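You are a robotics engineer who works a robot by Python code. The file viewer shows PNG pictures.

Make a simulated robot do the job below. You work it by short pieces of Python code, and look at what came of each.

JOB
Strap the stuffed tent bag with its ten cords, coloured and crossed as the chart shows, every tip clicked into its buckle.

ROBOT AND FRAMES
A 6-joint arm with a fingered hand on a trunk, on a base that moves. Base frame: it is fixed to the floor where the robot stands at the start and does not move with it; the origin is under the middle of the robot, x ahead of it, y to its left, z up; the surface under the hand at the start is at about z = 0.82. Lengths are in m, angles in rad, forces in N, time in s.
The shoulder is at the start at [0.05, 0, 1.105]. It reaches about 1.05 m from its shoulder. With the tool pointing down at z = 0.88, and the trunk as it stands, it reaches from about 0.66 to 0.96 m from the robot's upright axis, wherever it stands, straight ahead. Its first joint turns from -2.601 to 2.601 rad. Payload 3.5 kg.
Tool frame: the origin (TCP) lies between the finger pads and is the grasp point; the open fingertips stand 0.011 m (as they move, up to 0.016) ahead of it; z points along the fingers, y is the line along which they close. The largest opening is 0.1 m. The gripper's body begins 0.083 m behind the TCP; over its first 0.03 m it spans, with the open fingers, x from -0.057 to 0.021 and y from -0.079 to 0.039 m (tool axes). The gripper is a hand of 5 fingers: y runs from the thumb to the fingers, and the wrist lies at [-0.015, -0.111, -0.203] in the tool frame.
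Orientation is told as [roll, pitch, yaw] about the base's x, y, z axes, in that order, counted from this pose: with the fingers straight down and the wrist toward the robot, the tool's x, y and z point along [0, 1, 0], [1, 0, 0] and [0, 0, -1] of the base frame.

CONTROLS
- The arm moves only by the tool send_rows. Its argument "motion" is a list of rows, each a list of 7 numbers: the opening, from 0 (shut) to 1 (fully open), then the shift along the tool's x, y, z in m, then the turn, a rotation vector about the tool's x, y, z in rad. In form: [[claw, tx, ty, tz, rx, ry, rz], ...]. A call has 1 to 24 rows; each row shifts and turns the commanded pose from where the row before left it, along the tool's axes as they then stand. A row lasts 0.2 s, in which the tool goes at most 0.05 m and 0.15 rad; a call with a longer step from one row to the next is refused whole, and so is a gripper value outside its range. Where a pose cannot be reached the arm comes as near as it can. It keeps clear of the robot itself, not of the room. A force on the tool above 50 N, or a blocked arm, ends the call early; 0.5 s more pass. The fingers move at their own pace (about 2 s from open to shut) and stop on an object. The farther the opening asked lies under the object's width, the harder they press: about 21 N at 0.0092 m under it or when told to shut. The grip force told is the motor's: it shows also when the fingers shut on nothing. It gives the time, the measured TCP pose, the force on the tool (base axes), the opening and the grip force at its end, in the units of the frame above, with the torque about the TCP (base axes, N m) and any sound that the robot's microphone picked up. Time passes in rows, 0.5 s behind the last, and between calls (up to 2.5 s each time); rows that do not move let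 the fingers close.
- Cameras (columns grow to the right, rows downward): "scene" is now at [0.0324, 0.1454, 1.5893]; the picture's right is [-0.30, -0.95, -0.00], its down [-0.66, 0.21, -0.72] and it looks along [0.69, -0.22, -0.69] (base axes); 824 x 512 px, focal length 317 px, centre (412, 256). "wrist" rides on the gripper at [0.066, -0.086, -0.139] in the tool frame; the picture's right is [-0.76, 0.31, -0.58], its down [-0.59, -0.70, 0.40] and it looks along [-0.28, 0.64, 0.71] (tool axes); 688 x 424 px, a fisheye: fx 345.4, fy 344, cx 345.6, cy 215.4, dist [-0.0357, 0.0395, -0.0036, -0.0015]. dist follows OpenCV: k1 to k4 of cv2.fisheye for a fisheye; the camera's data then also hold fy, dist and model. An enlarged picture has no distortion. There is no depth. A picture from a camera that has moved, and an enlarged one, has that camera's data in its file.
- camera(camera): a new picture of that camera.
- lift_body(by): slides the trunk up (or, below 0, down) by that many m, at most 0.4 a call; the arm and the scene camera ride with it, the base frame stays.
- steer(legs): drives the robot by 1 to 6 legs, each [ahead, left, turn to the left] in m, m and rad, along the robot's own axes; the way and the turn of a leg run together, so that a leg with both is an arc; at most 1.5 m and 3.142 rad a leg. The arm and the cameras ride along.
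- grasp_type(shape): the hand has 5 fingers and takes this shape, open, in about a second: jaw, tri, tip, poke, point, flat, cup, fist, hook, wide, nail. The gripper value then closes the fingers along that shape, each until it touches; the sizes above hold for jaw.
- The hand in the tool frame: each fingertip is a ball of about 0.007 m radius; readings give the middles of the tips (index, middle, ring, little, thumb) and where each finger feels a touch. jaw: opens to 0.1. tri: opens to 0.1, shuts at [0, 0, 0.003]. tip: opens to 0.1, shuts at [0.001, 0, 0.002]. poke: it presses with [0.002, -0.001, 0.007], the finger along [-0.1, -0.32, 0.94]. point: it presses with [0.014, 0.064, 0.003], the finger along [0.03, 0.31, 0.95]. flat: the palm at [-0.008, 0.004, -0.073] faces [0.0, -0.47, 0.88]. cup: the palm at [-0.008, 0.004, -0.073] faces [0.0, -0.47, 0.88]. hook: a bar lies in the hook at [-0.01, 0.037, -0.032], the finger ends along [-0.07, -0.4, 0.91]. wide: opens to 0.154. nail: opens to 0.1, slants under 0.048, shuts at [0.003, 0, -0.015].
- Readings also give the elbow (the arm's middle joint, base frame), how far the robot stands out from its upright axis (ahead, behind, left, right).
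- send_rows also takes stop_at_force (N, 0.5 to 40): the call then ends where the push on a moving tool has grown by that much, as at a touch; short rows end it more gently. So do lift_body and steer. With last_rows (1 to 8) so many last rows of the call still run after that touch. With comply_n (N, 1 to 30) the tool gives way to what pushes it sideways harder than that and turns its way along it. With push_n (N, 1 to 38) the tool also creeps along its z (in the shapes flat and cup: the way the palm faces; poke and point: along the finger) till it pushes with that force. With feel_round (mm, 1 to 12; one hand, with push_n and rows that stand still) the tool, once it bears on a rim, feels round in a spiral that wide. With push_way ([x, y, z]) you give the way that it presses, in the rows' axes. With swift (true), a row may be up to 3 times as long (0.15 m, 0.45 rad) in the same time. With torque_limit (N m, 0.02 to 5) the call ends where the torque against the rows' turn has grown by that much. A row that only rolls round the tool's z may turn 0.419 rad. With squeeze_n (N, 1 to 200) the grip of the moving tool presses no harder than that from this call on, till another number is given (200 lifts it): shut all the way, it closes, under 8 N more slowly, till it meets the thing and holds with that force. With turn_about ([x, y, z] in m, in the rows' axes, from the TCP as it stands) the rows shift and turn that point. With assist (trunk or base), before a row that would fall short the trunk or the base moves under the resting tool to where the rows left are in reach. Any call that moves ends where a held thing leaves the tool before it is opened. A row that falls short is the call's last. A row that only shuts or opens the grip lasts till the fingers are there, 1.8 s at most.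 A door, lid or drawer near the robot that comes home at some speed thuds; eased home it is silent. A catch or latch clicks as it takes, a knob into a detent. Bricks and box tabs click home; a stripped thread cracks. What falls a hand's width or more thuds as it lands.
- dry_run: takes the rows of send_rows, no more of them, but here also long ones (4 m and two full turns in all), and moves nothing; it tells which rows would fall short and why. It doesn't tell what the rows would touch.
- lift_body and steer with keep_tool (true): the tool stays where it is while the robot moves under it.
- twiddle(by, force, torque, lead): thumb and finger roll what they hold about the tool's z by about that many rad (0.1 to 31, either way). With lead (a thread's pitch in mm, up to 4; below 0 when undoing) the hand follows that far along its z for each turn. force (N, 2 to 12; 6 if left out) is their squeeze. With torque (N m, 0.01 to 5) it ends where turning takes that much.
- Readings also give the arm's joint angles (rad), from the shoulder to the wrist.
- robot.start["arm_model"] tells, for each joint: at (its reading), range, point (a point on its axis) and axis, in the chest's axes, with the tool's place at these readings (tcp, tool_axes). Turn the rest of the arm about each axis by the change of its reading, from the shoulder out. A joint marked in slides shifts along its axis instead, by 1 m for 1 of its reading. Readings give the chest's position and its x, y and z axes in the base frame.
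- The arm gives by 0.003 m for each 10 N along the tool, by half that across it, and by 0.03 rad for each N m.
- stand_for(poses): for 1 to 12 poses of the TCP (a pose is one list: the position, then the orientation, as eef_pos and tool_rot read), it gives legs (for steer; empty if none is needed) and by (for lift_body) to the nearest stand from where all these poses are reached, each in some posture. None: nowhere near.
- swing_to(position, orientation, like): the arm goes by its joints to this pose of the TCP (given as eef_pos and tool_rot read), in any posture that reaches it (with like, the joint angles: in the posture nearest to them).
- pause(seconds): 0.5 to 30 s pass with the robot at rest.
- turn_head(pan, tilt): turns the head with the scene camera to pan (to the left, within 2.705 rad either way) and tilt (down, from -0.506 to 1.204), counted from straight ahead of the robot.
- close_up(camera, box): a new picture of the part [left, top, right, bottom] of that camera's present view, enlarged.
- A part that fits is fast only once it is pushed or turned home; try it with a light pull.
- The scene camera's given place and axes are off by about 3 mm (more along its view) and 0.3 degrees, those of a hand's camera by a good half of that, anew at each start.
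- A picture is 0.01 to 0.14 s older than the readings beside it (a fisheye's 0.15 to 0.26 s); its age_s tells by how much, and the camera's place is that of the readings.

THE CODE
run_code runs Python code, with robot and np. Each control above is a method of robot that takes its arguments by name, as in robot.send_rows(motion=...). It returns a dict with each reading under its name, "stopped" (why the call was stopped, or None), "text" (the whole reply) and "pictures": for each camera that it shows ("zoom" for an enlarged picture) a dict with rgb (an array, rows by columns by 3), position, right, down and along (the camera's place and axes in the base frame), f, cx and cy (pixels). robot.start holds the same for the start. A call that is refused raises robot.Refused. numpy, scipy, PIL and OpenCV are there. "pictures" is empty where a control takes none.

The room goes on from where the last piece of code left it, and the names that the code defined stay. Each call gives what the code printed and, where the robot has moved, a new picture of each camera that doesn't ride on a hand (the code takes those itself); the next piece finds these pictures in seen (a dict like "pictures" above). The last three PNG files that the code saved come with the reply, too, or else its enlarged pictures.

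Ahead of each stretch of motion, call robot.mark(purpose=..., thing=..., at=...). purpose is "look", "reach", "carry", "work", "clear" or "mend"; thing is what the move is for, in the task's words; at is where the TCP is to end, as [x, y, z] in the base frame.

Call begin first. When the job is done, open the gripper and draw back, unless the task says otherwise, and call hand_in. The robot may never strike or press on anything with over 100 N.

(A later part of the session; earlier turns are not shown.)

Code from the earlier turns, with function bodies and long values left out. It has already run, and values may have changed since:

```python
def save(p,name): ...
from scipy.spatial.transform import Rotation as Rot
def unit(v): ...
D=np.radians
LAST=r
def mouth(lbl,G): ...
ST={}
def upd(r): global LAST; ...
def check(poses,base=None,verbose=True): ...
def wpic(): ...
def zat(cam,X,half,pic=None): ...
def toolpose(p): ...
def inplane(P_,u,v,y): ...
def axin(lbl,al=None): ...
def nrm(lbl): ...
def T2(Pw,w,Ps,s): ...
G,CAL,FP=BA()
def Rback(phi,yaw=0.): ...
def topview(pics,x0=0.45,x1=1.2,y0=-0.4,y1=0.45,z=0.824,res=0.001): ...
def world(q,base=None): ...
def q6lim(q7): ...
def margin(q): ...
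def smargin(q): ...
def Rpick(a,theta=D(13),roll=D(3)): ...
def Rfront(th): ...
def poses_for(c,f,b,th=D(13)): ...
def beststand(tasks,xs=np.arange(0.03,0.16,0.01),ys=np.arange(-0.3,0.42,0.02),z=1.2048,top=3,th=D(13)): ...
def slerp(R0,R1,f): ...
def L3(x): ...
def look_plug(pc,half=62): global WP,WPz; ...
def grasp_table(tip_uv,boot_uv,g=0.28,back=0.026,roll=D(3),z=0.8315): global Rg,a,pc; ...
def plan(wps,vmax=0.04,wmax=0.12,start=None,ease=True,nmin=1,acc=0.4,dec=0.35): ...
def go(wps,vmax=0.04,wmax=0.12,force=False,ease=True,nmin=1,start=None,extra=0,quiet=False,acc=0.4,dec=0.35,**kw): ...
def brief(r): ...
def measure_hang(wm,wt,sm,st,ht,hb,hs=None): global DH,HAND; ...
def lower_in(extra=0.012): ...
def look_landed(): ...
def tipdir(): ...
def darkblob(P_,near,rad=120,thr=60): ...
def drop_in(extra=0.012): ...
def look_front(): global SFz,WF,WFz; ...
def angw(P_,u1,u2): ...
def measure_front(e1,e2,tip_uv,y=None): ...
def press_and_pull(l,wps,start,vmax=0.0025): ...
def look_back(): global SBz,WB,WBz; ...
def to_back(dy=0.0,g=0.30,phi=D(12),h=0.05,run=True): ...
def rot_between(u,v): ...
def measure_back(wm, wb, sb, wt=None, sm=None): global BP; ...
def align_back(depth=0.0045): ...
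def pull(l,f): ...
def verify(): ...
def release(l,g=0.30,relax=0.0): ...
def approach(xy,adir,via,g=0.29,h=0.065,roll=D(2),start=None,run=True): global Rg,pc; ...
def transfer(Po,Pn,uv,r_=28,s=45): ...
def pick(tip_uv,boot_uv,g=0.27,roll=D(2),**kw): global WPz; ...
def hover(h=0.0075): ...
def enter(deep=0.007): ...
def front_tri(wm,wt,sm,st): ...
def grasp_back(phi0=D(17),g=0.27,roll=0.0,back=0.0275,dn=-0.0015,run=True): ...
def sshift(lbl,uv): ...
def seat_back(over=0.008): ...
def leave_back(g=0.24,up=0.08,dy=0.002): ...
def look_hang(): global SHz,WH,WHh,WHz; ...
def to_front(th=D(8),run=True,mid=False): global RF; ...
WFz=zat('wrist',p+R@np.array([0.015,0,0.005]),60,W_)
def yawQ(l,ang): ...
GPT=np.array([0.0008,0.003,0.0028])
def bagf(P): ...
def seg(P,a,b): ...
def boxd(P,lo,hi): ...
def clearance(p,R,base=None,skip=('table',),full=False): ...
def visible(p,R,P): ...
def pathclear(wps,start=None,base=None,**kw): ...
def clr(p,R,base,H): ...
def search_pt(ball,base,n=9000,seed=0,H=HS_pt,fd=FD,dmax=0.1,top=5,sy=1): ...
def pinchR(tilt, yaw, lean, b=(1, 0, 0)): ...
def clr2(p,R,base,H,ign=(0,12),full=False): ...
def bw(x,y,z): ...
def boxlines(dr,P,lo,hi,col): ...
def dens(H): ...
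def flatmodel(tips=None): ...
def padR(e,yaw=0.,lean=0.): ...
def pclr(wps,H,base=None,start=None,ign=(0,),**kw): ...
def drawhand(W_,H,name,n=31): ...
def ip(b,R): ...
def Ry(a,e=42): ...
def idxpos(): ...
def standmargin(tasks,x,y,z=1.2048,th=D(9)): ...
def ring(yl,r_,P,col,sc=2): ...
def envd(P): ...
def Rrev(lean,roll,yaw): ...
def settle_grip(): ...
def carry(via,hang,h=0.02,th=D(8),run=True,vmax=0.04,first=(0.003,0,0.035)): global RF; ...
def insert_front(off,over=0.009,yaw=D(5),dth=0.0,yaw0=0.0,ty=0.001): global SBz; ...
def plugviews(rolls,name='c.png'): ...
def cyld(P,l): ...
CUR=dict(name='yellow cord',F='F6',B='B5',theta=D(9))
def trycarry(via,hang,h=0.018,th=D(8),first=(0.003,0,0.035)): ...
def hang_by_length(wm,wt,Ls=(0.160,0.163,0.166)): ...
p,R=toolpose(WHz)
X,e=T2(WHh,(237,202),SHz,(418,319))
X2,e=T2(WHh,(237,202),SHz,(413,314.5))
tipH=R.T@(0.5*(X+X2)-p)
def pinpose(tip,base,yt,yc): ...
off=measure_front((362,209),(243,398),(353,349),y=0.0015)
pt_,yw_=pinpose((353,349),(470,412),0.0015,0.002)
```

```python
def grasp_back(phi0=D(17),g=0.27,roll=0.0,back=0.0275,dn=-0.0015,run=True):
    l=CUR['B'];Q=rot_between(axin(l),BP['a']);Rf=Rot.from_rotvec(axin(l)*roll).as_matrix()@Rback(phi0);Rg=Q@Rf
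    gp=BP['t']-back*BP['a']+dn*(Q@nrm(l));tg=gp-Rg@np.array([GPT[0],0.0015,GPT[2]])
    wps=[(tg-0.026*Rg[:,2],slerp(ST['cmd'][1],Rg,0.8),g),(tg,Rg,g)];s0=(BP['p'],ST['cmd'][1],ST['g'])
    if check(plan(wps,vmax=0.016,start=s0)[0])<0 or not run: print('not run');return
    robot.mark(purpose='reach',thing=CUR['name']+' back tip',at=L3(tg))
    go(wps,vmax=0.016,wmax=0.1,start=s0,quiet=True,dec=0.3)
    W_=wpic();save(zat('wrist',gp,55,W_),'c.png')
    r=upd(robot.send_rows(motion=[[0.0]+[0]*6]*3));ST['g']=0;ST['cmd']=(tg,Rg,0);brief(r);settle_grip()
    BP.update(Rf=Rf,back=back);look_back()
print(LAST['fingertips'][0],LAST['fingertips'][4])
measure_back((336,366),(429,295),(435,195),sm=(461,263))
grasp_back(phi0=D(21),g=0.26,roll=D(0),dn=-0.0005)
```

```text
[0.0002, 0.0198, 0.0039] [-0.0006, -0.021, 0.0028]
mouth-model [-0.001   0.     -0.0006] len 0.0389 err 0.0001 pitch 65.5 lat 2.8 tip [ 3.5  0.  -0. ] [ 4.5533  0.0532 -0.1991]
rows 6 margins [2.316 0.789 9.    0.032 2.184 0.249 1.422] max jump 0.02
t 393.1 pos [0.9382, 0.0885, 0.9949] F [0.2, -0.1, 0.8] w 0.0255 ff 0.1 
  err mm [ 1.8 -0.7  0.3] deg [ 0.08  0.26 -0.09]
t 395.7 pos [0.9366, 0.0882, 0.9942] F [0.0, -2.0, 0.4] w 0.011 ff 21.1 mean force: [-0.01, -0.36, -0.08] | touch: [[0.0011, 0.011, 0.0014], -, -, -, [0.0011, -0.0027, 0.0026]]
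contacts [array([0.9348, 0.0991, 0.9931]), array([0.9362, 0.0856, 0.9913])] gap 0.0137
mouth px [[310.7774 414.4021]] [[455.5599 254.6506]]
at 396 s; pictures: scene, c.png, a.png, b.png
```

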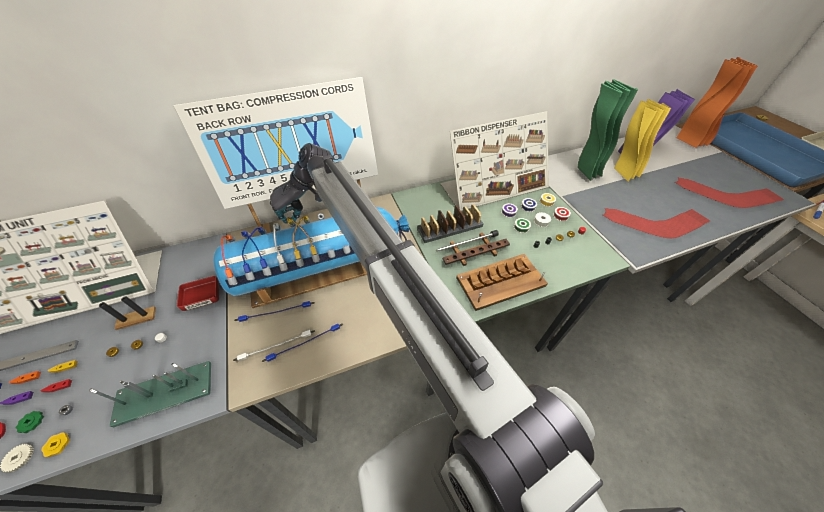

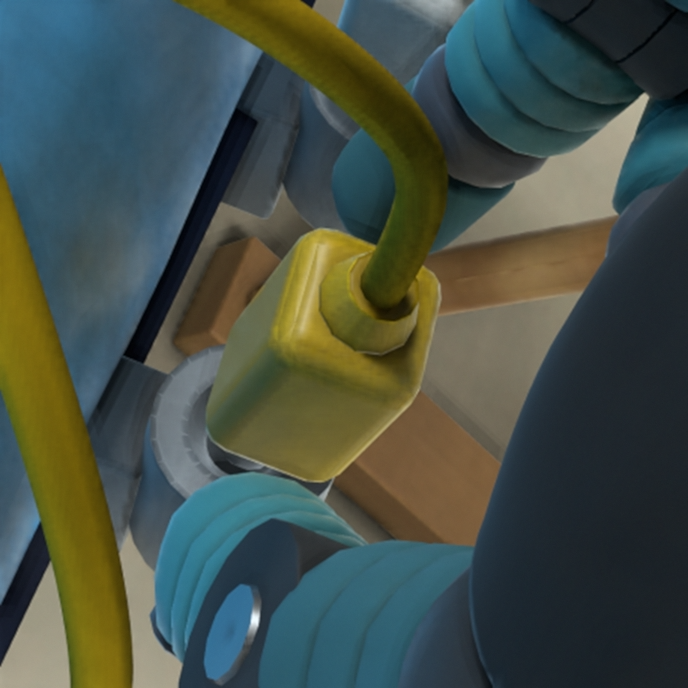

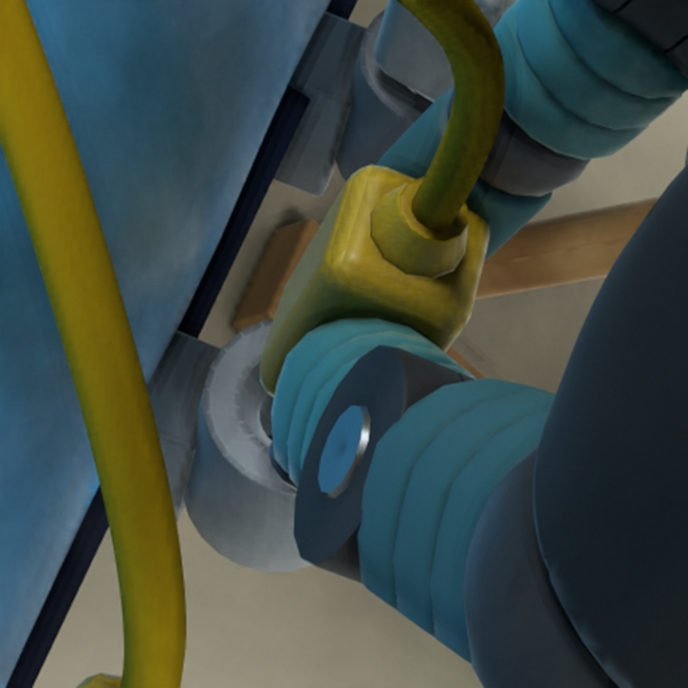

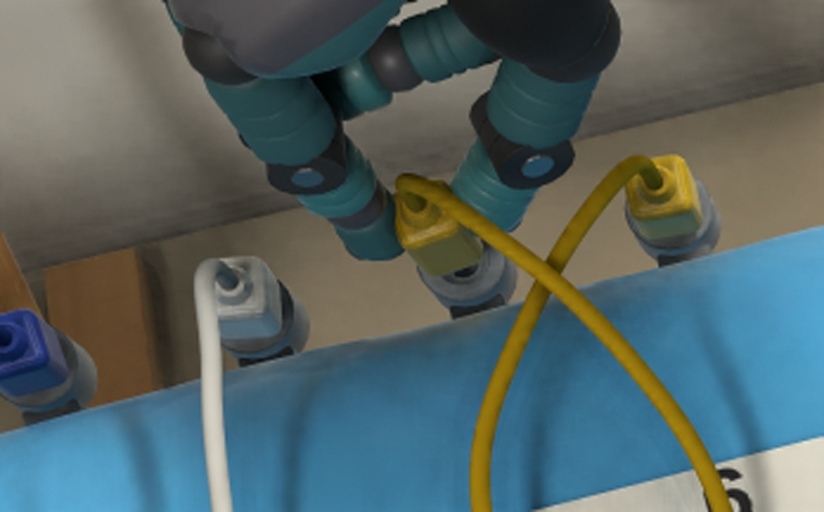

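```python
measure_back((297,406),(438,214),(416,206),sm=(461,263))
ok=seat_back(over=0.009)
```

```text
mouth-model [-0.0014  0.0001 -0.0008] len 0.0392 err 0.0002 pitch 63.4 lat -3.5 tip [ 3.5  0.  -0. ] [ 4.3131 -0.0505 -0.1236]
rows 4 margins [2.334 0.853 9.    0.039 2.108 0.317 1.25 ] max jump 0.07
t 398.2 pos [0.9407, 0.0861, 0.9841] F [-7.8, -1.9, 13.3] w 0.0104 ff 20.6 touch: [[0.0007, 0.0118, 0.0007], -, -, -, [0.0013, -0.0028, 0.0023]] | heard: snap
  err mm [-2.  -1.7  5.9] deg [ 0.1  -0.13 -0.02]
  force (axis,y,n) [-15.4  -1.4   1.2]
t 399.2 pos [0.9364, 0.0875, 0.9874] F [4.7, 0.6, 0.3] w 0.0105 ff 21.2 mean force: [4.59, 0.89, -0.46] | touch: [[0.0026, 0.0109, 0.0017], -, -, -, [0.0012, -0.0036, 0.0023]]
  err mm [ 1.2  0.2 -1.6] deg [-0.15 -0.05 -0.18]
  pull [3.  0.6 3.5]
mouth px [[277.1474 420.4259]] [[455.4017 254.4822]]
at 399 s; pictures: scene, a.png, b.png
```

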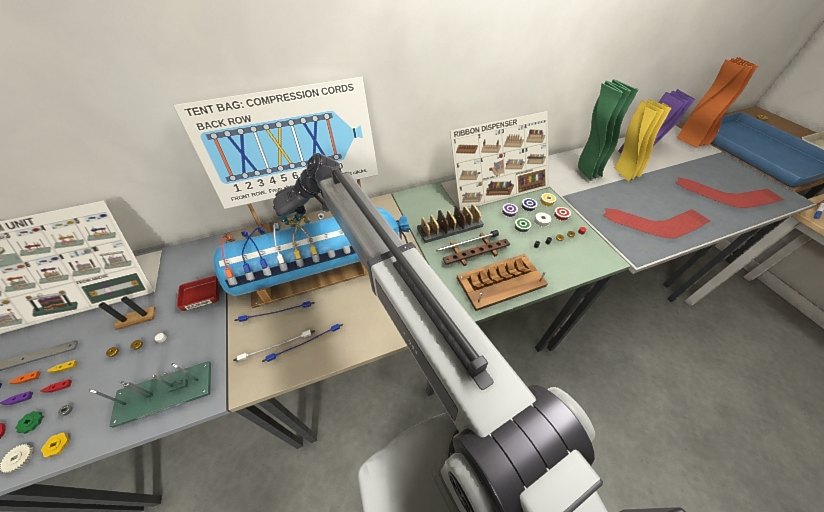

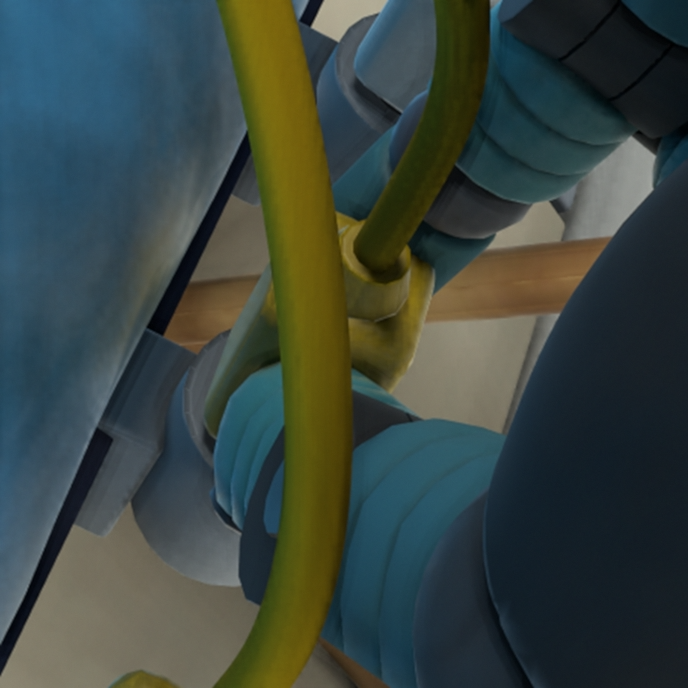

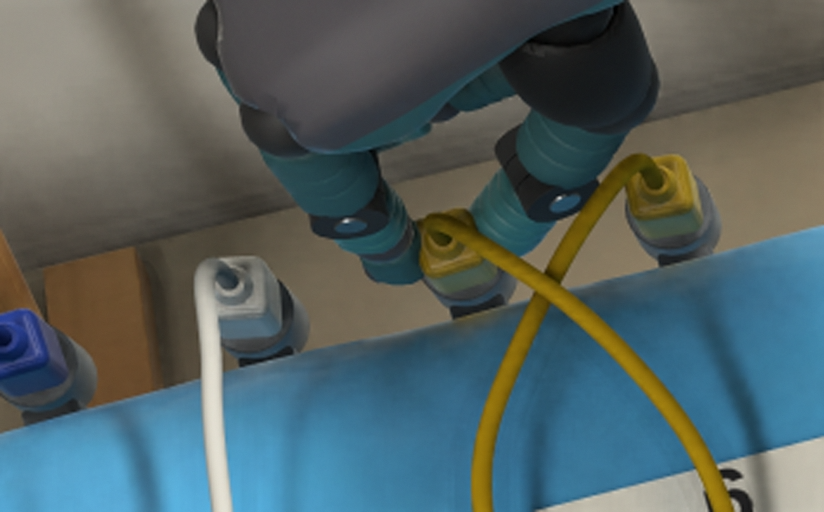

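```python
leave_back(g=0.22);verify();ARCHMIN=-0.04
CUR=dict(name='white cord',F='F7',B='B7',theta=D(11))
approach((0.61,0.285),(-0.05,1),[(np.array([0.81,0.13,1.10]),0.08),(np.array([0.68,0.235,1.0]),0.6)],g=0.27,h=0.058)
```

```text
t 400.1 pos [0.9377, 0.0871, 0.9876] F [-0.9, 0.4, 0.8] w 0.0158 ff 0.1 
  err mm [ 1.4 -0.3  0.3] deg [-0.1   0.07 -0.06]
t 402.1 pos [0.9019, 0.0883, 1.0703] F [-0.4, -0.1, -1.0] w 0.0287 ff 0.0 
  err mm [1.7 1.  1.3] deg [-0.02  0.23 -0.07]
rows 18 margins [1.674 0.687 9.    0.069 2.268 0.279 1.465] max jump 0.2
t 406.2 pos [0.6117, 0.2735, 0.8837] F [0.2, 0.1, 0.7] w 0.0287 ff 0.0 
  err mm [-0.8 -0.5  0.8] deg [-0.11 -0.17 -0.22]
at 406 s; pictures: scene, c.png, a.png, b.png
```

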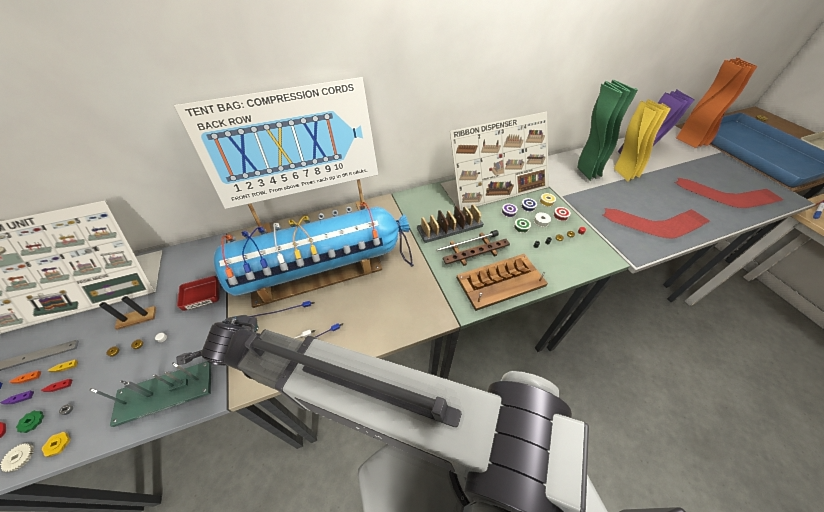

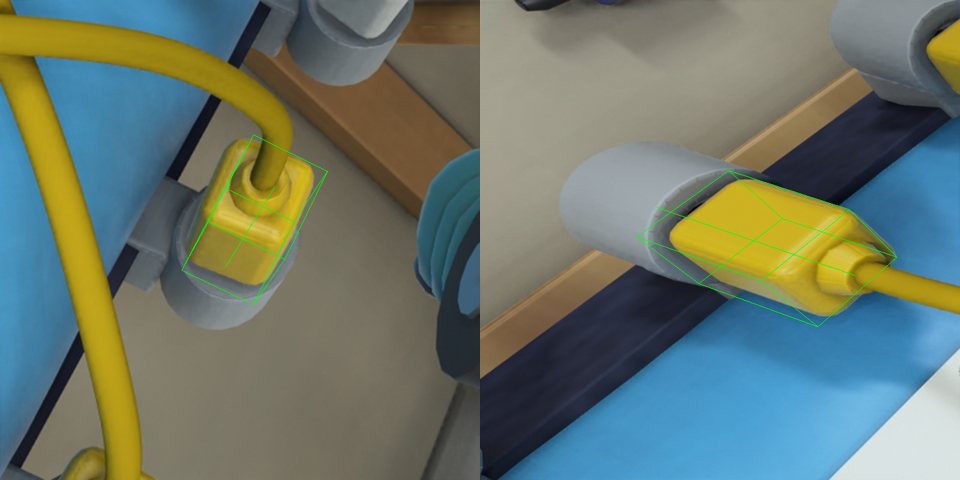

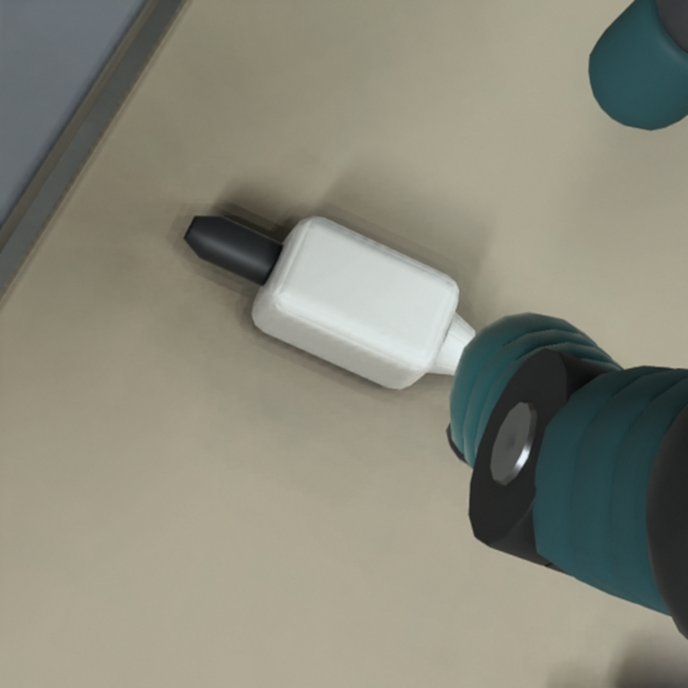

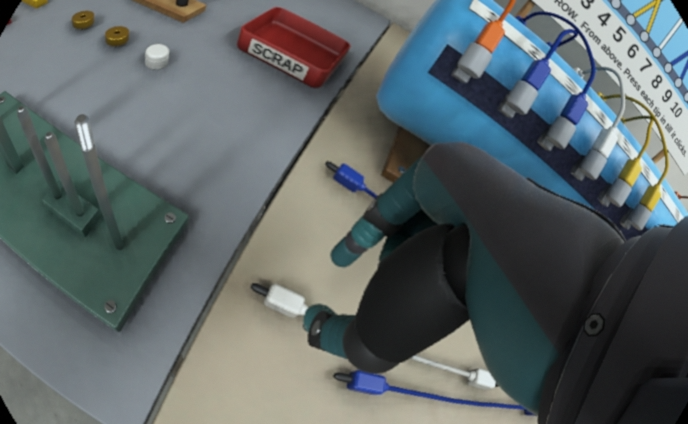

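```python
pick((190,228),(466,359),g=0.27);ok=settle_grip()
via=[((0.625,0.255,0.98),0.03),((0.68,0.16,1.125),0.35),((0.77,0.035,1.19),0.85),((0.842,-0.002,1.165),1.0)]
if ok:
    trycarry(via,(0.1,0.004,-0.124));carry(via,(0.1,0.004,-0.124),h=0.017,th=D(8))
```

```text
picks (190, 228) (466, 359) [0.6116 0.2744 0.8847] [0.6116 0.2744 0.8847]
plug [0.6113 0.2865 0.826 ] [-0.09    0.9959  0.    ] len 0.0403
t 407.5 pos [0.6082, 0.2824, 0.8323] F [0.3, 0.3, 0.8] w 0.0284 ff 0.0 touch: [[-0.0044, 0.0236, 0.0099], -, -, -, -]
  err mm [-0.5 -0.6  0.8] deg [ 0.35 -0.08 -0.25]
t 408.6 pos [0.6077, 0.2822, 0.8326] F [-2.2, -0.3, 4.3] w 0.024 ff 0.1 mean force: [-0.65, -0.38, 3.39] | touch: [-, -, -, -, [-0.005, -0.0188, 0.0115]]
[[0.0016, 0.0149, 0.0028], [-0.0087, -0.0124, -0.0318], [-0.0243, -0.0166, -0.0399], [-0.032, -0.0155, -0.0491], [0.0002, -0.0192, 0.0041]]
t 409.5 pos [0.608, 0.284, 0.831] F [-1.5, -0.5, 3.8] w 0.0126 ff 21.0 mean force: [-2.68, -0.43, 7.24] | touch: [[0.0009, 0.0093, 0.003], -, -, -, [-0.0009, -0.0073, 0.0048]]
contacts [array([0.617 , 0.2863, 0.8279]), array([0.6005, 0.2834, 0.8264])] gap 0.0166
rows 23 margins [1.667 0.549 9.    0.012 2.131 0.514 1.029] max jump 0.21
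free tip clearance (0.016, 'arches')
clearance [((0.0433, 'table', 5), 0), ((0.0682, 'arches', 0), 22), ((0.075, 'table', 5), 1)]
rows 23 margins [1.667 0.549 9.    0.012 2.13  0.513 1.027] max jump 0.21
t 414.8 pos [0.8534, -0.0043, 1.1108] F [-0.8, 0.4, 0.2] w 0.0181 ff 9.9 touch: [[0.0004, 0.009, 0.0028], -, -, -, [0.0005, -0.0047, 0.0031]]
  err mm [ 1.  -1.4 -1.1] deg [ 0.23 -0.08 -0.07]
[[0.0014, 0.0088, 0.0035], None, None, None, [0.0007, -0.0047, 0.003]]
still? 0 after 1
mouth px [[275.2902 288.9128]] [[461.6968 300.3118]]
at 416 s; pictures: scene, a.png, b.png, c.png
```

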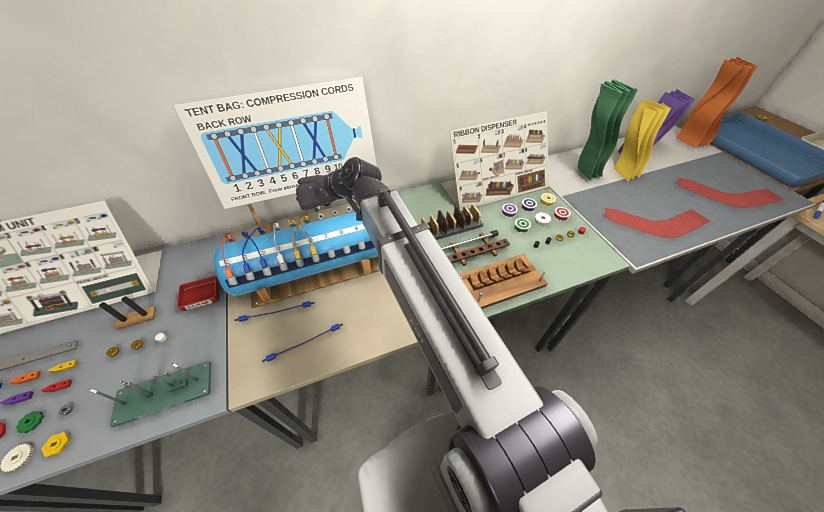

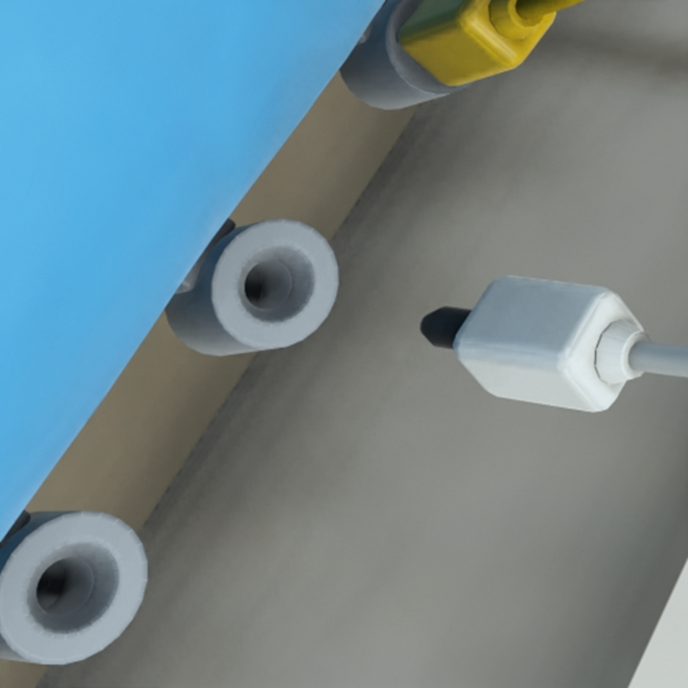

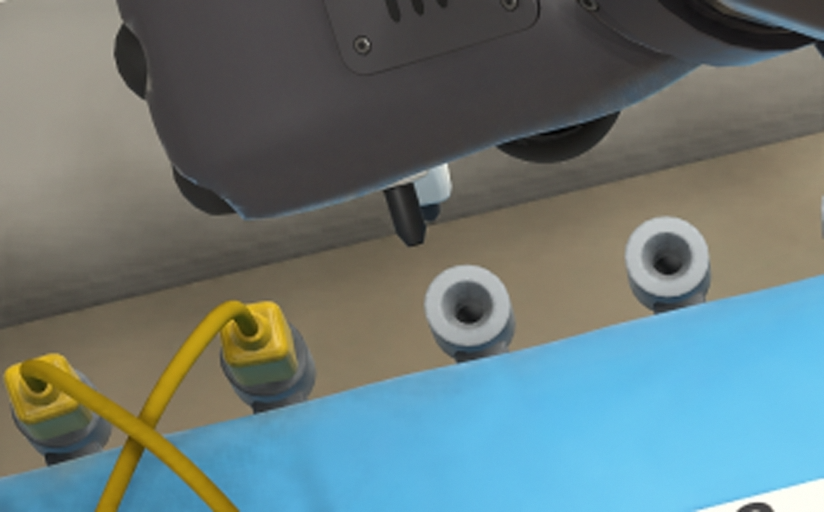

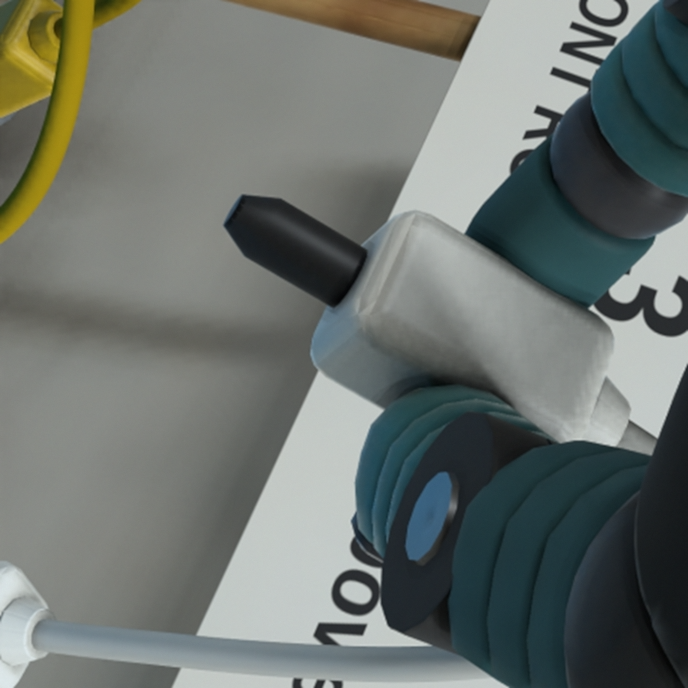

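```python
measure_hang((275,285),(427,326),(468,306),(431,216),(233,210),(347,277),(416,241))
hang_by_length((275,285),(427,326),(0.158,0.161,0.164));print('seen rel',431-468,216-306)
hover(h=0.0075)
```

```text
mouth-model [-0.0054 -0.0015  0.0032] err 0.0004 0.0002 move [-0.005  -0.0025 -0.0233] hang [ 0.1042  0.0061 -0.116 ]
held y 0.00205 [0.0263 0.002  0.0076] [0.9896 0.     0.1438] 0.01160806978578867
held tri [0.027  0.001  0.0056] 0.00016522675167218175
0.158 move [-0.0069 -0.0033 -0.0224] hang [ 0.1058  0.0074 -0.1172] scene px rel [-40.4 -90.4]
0.161 move [-0.0094 -0.0043 -0.0207] hang [ 0.1083  0.0084 -0.1188] scene px rel [-44.7 -91. ]
0.164 move [-0.0119 -0.0054 -0.019 ] hang [ 0.1108  0.0095 -0.1205] scene px rel [-48.9 -91.7]
seen rel -37 -90
t 417.6 pos [0.8457, -0.0061, 1.0942] F [1.1, -0.1, -0.5] w 0.0181 ff 9.4 touch: [[0.0012, 0.009, 0.002], -, -, -, [0.0005, -0.0047, 0.0031]]
  err mm [-1.4 -1.  -0.2] deg [ 0.29 -0.08 -0.12]
still? 0 after 0
mouth px [[266.01   287.1142]] [[461.6968 300.3118]]
at 419 s; pictures: scene, a.png, b.png, c.png
```

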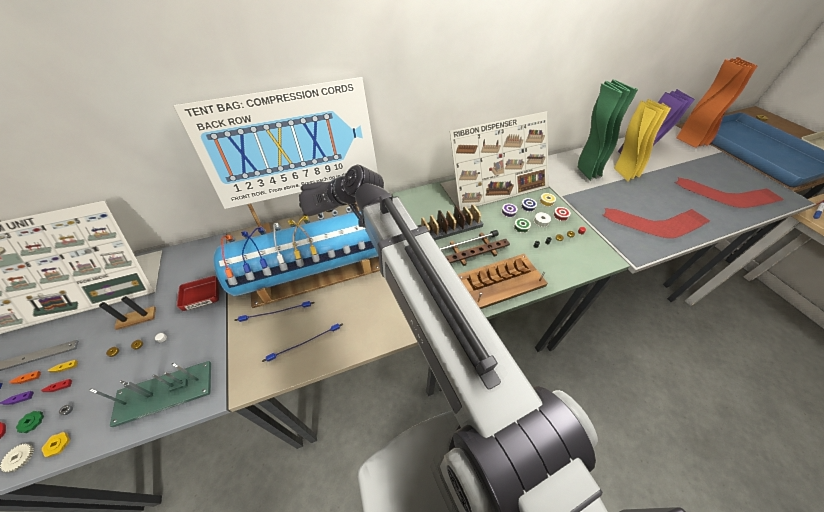

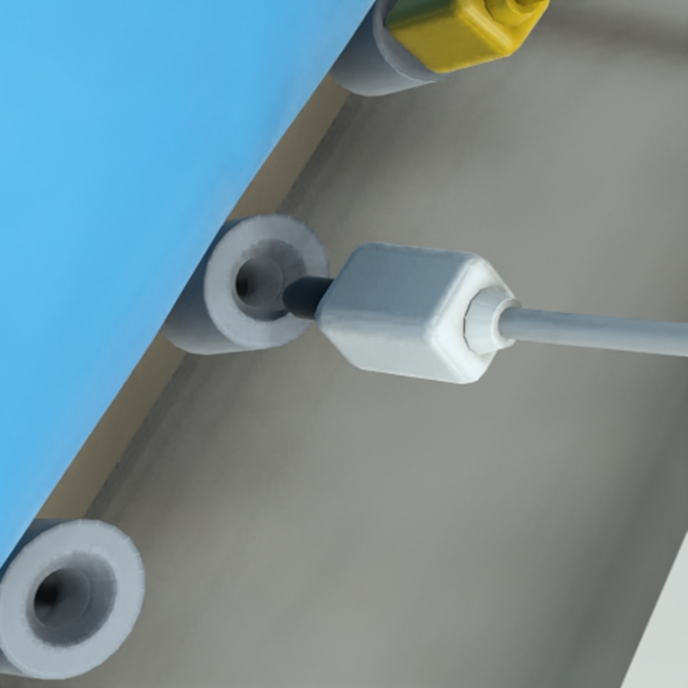

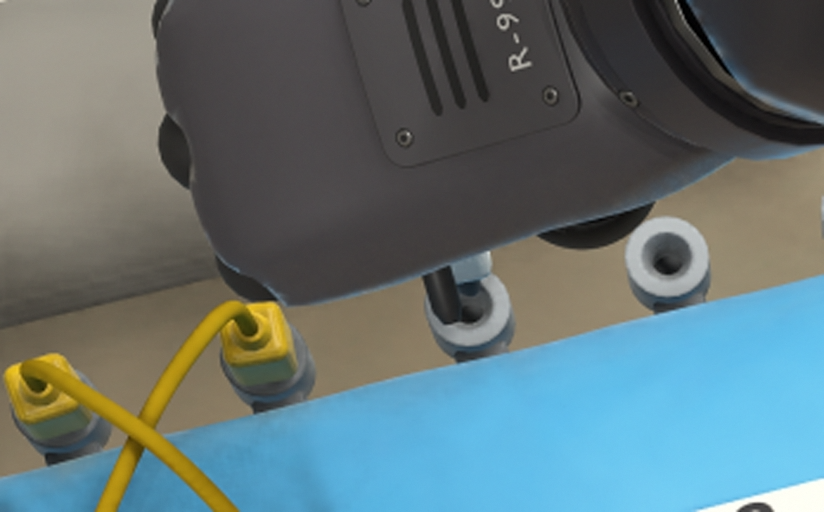

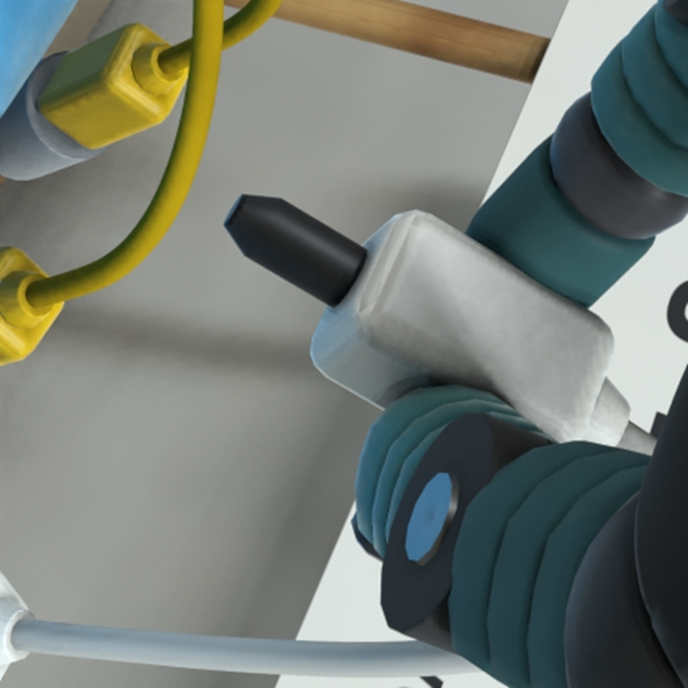

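```python
measure_hang((266,281),(289,298),(468,306),(470,291),(233,210),(347,277),(453,318))
hang_by_length((266,281),(289,298),(0.154,0.156,0.158));print('seen rel',470-468,291-306)
enter(deep=0.008);look_landed()
```

```text
mouth-model [-0.0059 -0.0015  0.0033] err 0.0002 0.0004 move [ 0.0007  0.0015 -0.0051] hang [ 0.1053  0.0048 -0.119 ]
held y 0.00195 [0.0264 0.0019 0.0074] [0.9896 0.     0.1438] 0.011594787998450685
held tri [0.027  0.0007 0.0053] 4.0577826972393465e-05
0.154 move [ 0.0046  0.0033 -0.0081] hang [ 0.1009  0.0037 -0.1163] scene px rel [  9.2 -16. ]
0.156 move [ 0.0029  0.0026 -0.007 ] hang [ 0.1026  0.0044 -0.1174] scene px rel [  6.4 -16.5]
0.158 move [ 0.0012  0.0019 -0.0058] hang [ 0.1043  0.0051 -0.1186] scene px rel [  3.5 -17.1]
seen rel 2 -15
t 420.1 pos [0.8523, -0.0046, 1.0801] F [-0.6, 0.4, -0.4] w 0.0056 ff 9.4 touch: [[0.001, 0.0071, 0.0039], -, -, -, [-0.0006, -0.0071, 0.0035]]
  err mm [ 0.8 -1.1 -1.8] deg [ 0.18 -0.14 -0.18]
at 420 s; pictures: scene, a.png, b.png
```

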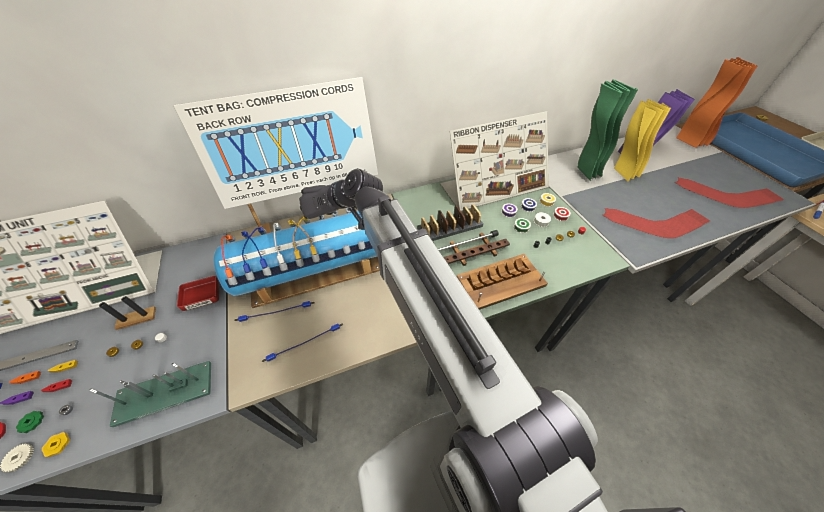

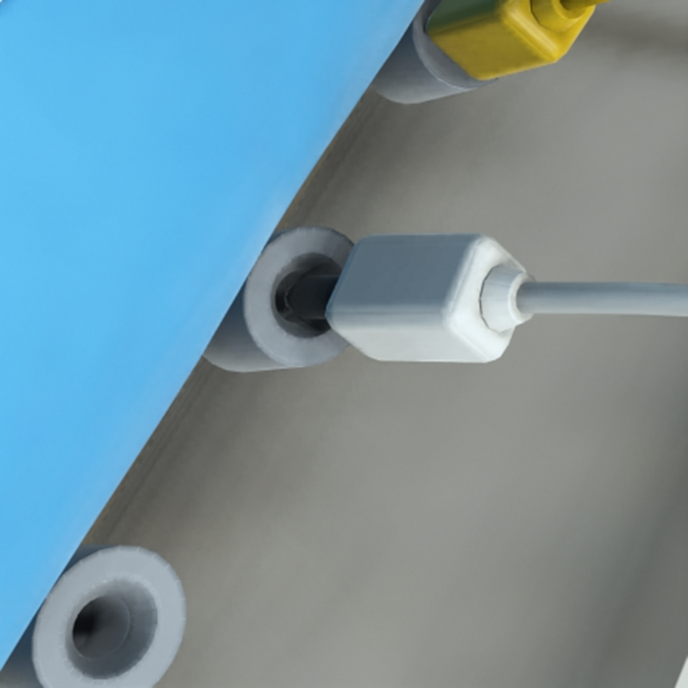

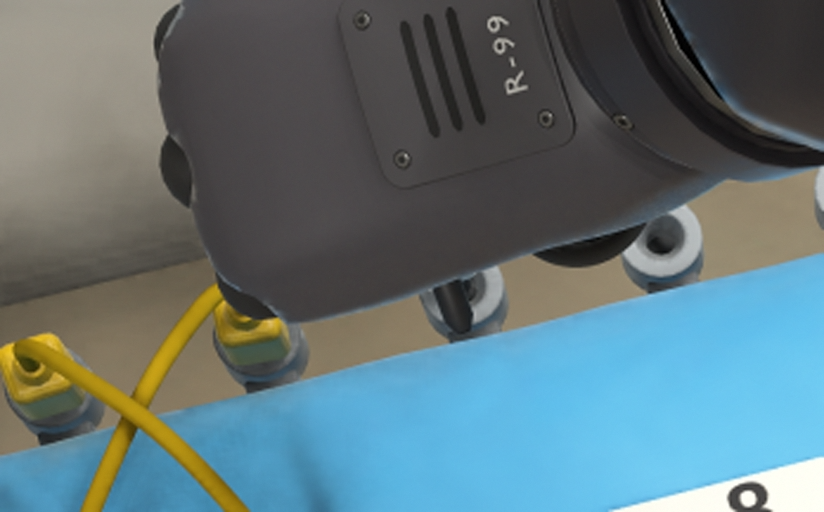

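```python
W_=wpic();p,R=toolpose(W_);Wh2=zat('wrist',p+R@np.array([0.012,-0.002,0.008]),55,W_);Sh2=zat('scene',mouth('B7',G)+[0,0,0.012],18)
ht=transfer(WHh,Wh2,(233,210));X,e=T2(Wh2,ht,Sh2,(460,328));print(ht,R.T@(X-p),e)
HAND=dict(tip=R.T@(X-p)+[0,0.0004,0.002],a=np.array([1,0,0.1]))
to_front(th=D(9))
```

```text
(199, 223) [ 0.0282 -0.0012  0.0071] [0.00031408607448305534, 0.0003140860744831592]
rows 9 margins [2.404 0.8   9.    0.049 2.027 1.078 0.866] max jump 0.02
t 422.7 pos [0.8132, -0.0071, 1.004] F [0.9, 0.9, -0.8] w 0.006 ff 9.2 touch: [[0.001, 0.0064, 0.0027], -, -, -, [0.0012, -0.0066, 0.0028]]
  err mm [ 0.3  0.1 -0.2] deg [ 0.12 -0.06 -0.18]
model mouth px [[283.9732 328.0796]] [[491.4933 446.7334]] tip px [[349.8407 343.0519]] [[483.8293 431.6169]]
at 423 s; pictures: scene, a.png, b.png
```

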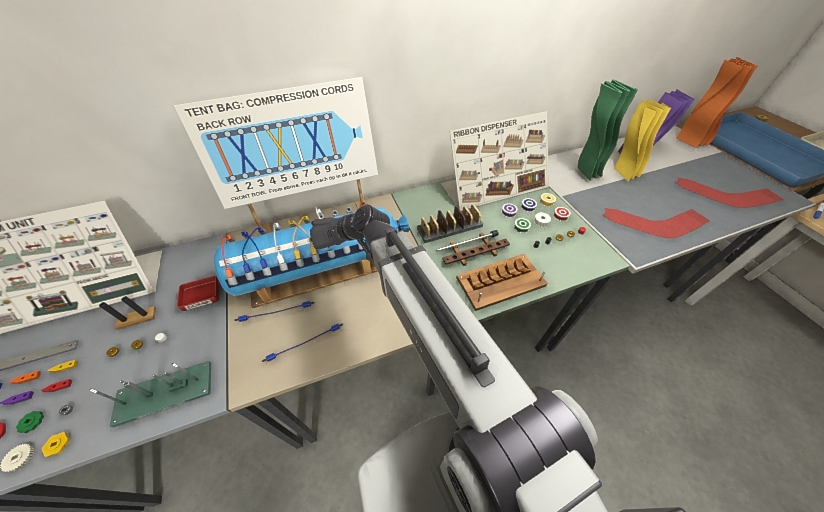

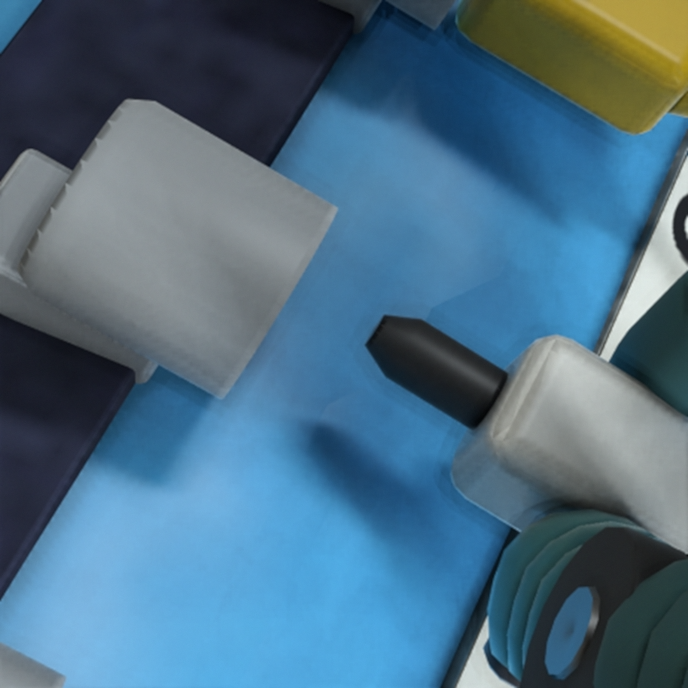

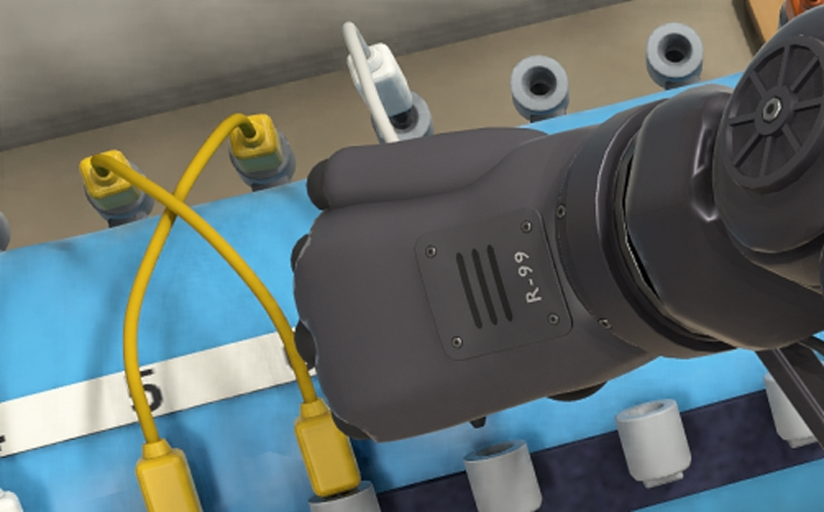

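```python
off=measure_front((338,208),(221,399),(375,331),y=0.0);pt_,yw_=pinpose((375,331),(490,398),0.0,0.0)
o2=front_tri((279.5,303.5),(375,331),(496,450),(479,424))
```

```text
in hand [0.0275 0.     0.0065] depth diff mm -3.2 tip-mouth mm [-8.098   1.1492  1.7614]
pin pitch 8.6 yaw 0.0 0.0115 line at grip [0.001  0.     0.0025]
tri tip-mouth [-8.4979  2.7426 -1.2   ] 0.0006255466025860091 0.0008669945682345094
at 423 s; pictures: none, as the robot has not moved
```

```python
ok=insert_front(0.7*off+0.3*o2,dth=0,yaw0=0,yaw=D(5),ty=0.0)
```

```text
t 425.6 pos [0.799, -0.0108, 0.9832] F [7.4, 1.2, 13.0] w 0.0093 ff 20.9 touch: [[0.0004, 0.01, 0.0034], -, -, -, [-0.0017, -0.0034, 0.0022]] | heard: snap
  err mm [ 3.2 -1.4  4.5] deg [ 0.21 -0.22 -0.13]
  force (axis,y,n) [-14.9   0.7   1.3]
t 426.9 pos [0.8028, -0.0112, 0.9878] F [-3.9, -2.1, -4.7] w 0.0067 ff 20.7 mean force: [-3.71, -2.48, -4.64] | touch: [[0.0005, 0.0066, 0.0034], -, -, -, [0.0017, -0.0076, 0.0031]]
  err mm [ 1.  -2.2  0.5] deg [-0.26  0.23  0.25]
  pull [ 6.  -2.2  0.5]
back mouth px [[464.109  306.7869]]
at 427 s; pictures: scene, a.png, b.png
```

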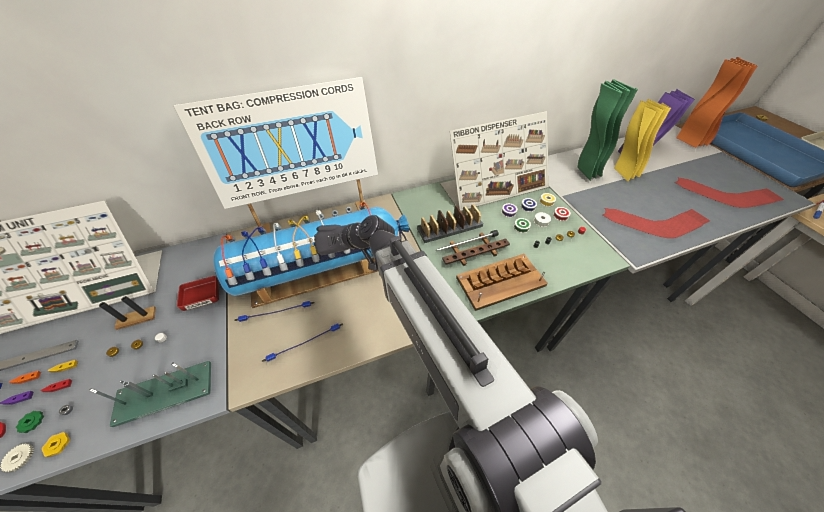

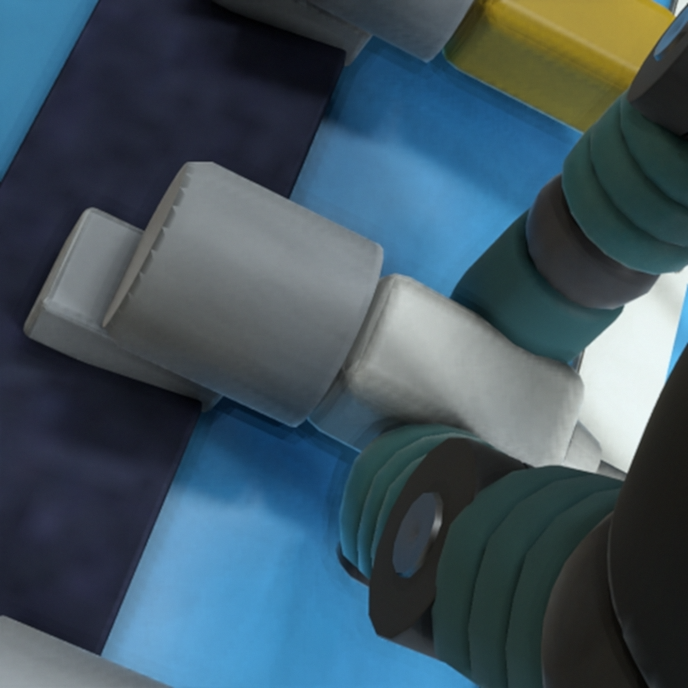

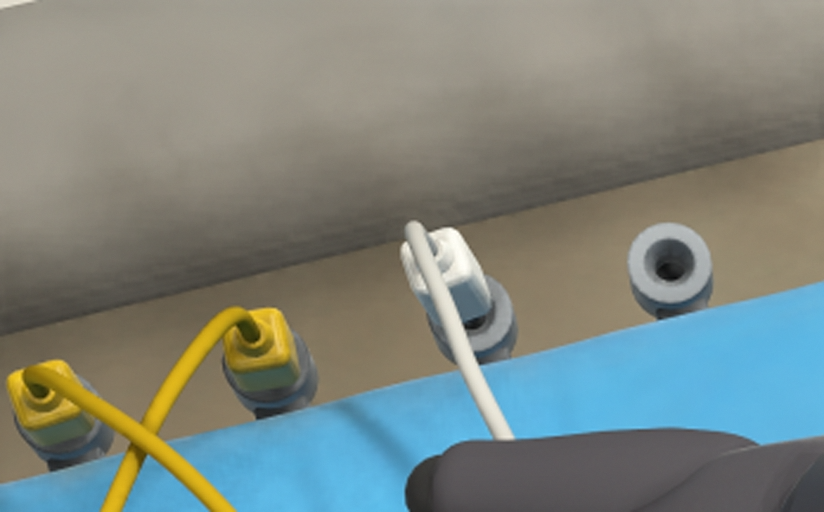

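```python
release('F7',g=0.26,relax=0.002);to_back(dy=0.002,g=0.26,phi=D(16),h=0.053)
```

```text
t 429.9 pos [0.8024, -0.0104, 0.9866] F [-0.3, -0.1, 1.0] w 0.0257 ff 0.0 
  err mm [ 1.7 -1.3  0.9] deg [ 0.15 -0.05  0.34]
rows 10 margins [2.41  0.748 9.    0.029 1.96  0.296 0.878] max jump 0.12
t 432.4 pos [0.9323, -0.0009, 1.0481] F [0.1, -0.1, 0.3] w 0.0257 ff 0.0 
  err mm [ 1.5 -3.   2.2] deg [0.11 0.02 0.05]
mouth px [[345.015  369.3652]] [[448.7883 256.5149]]
at 432 s; pictures: scene, a.png, b.png
```

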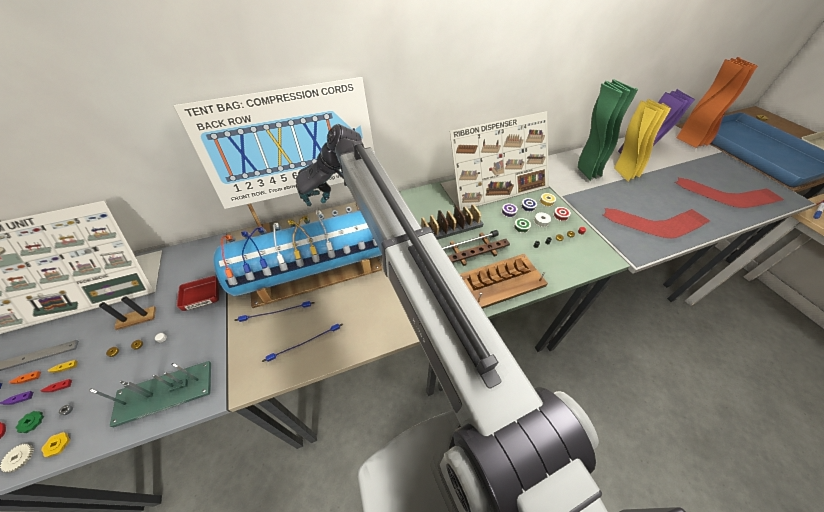

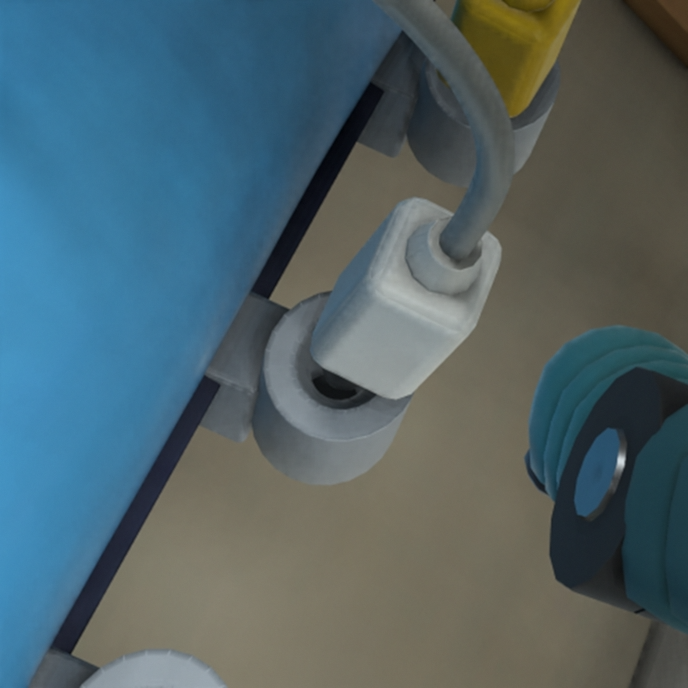

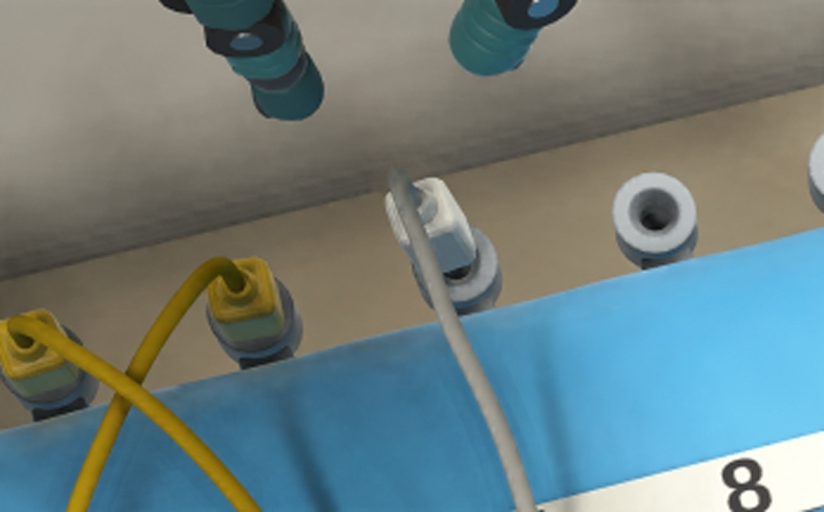

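```python
print(LAST['fingertips'][0],LAST['fingertips'][4])
measure_back((338,365),(458,246),(414,197),sm=(454,263))
grasp_back(phi0=D(21),g=0.26,roll=D(2),dn=-0.0005)
```

```text
[0.0004, 0.0201, 0.0033] [0.0007, -0.0218, 0.0041]
mouth-model [-0.0009  0.     -0.0005] len 0.0403 err 0.0001 pitch 65.2 lat -5.8 tip [ 3.5  0.  -0. ] [3.2132 0.0294 0.0547]
rows 5 margins [2.409 0.79  9.    0.05  2.238 0.221 1.376] max jump 0.05
t 434.0 pos [0.9423, 0.0027, 0.9955] F [0.2, 0.6, -0.3] w 0.0257 ff 0.0 
  err mm [0.4 0.8 0.1] deg [ 0.24 -0.27 -0.23]
t 436.9 pos [0.9423, 0.0024, 0.9952] F [-0.1, -1.6, -0.4] w 0.0127 ff 21.1 mean force: [0.05, -0.49, 0.06] | touch: [[0.0013, 0.0119, 0.0001], -, -, -, [0.0015, -0.0033, 0.0029]]
contacts [array([0.9413, 0.0143, 0.994 ]), array([ 0.9413, -0.0011,  0.9923])] gap 0.0152
mouth px [[323.7494 389.6529]] [[448.7869 256.3924]]
at 437 s; pictures: scene, c.png, a.png, b.png
```

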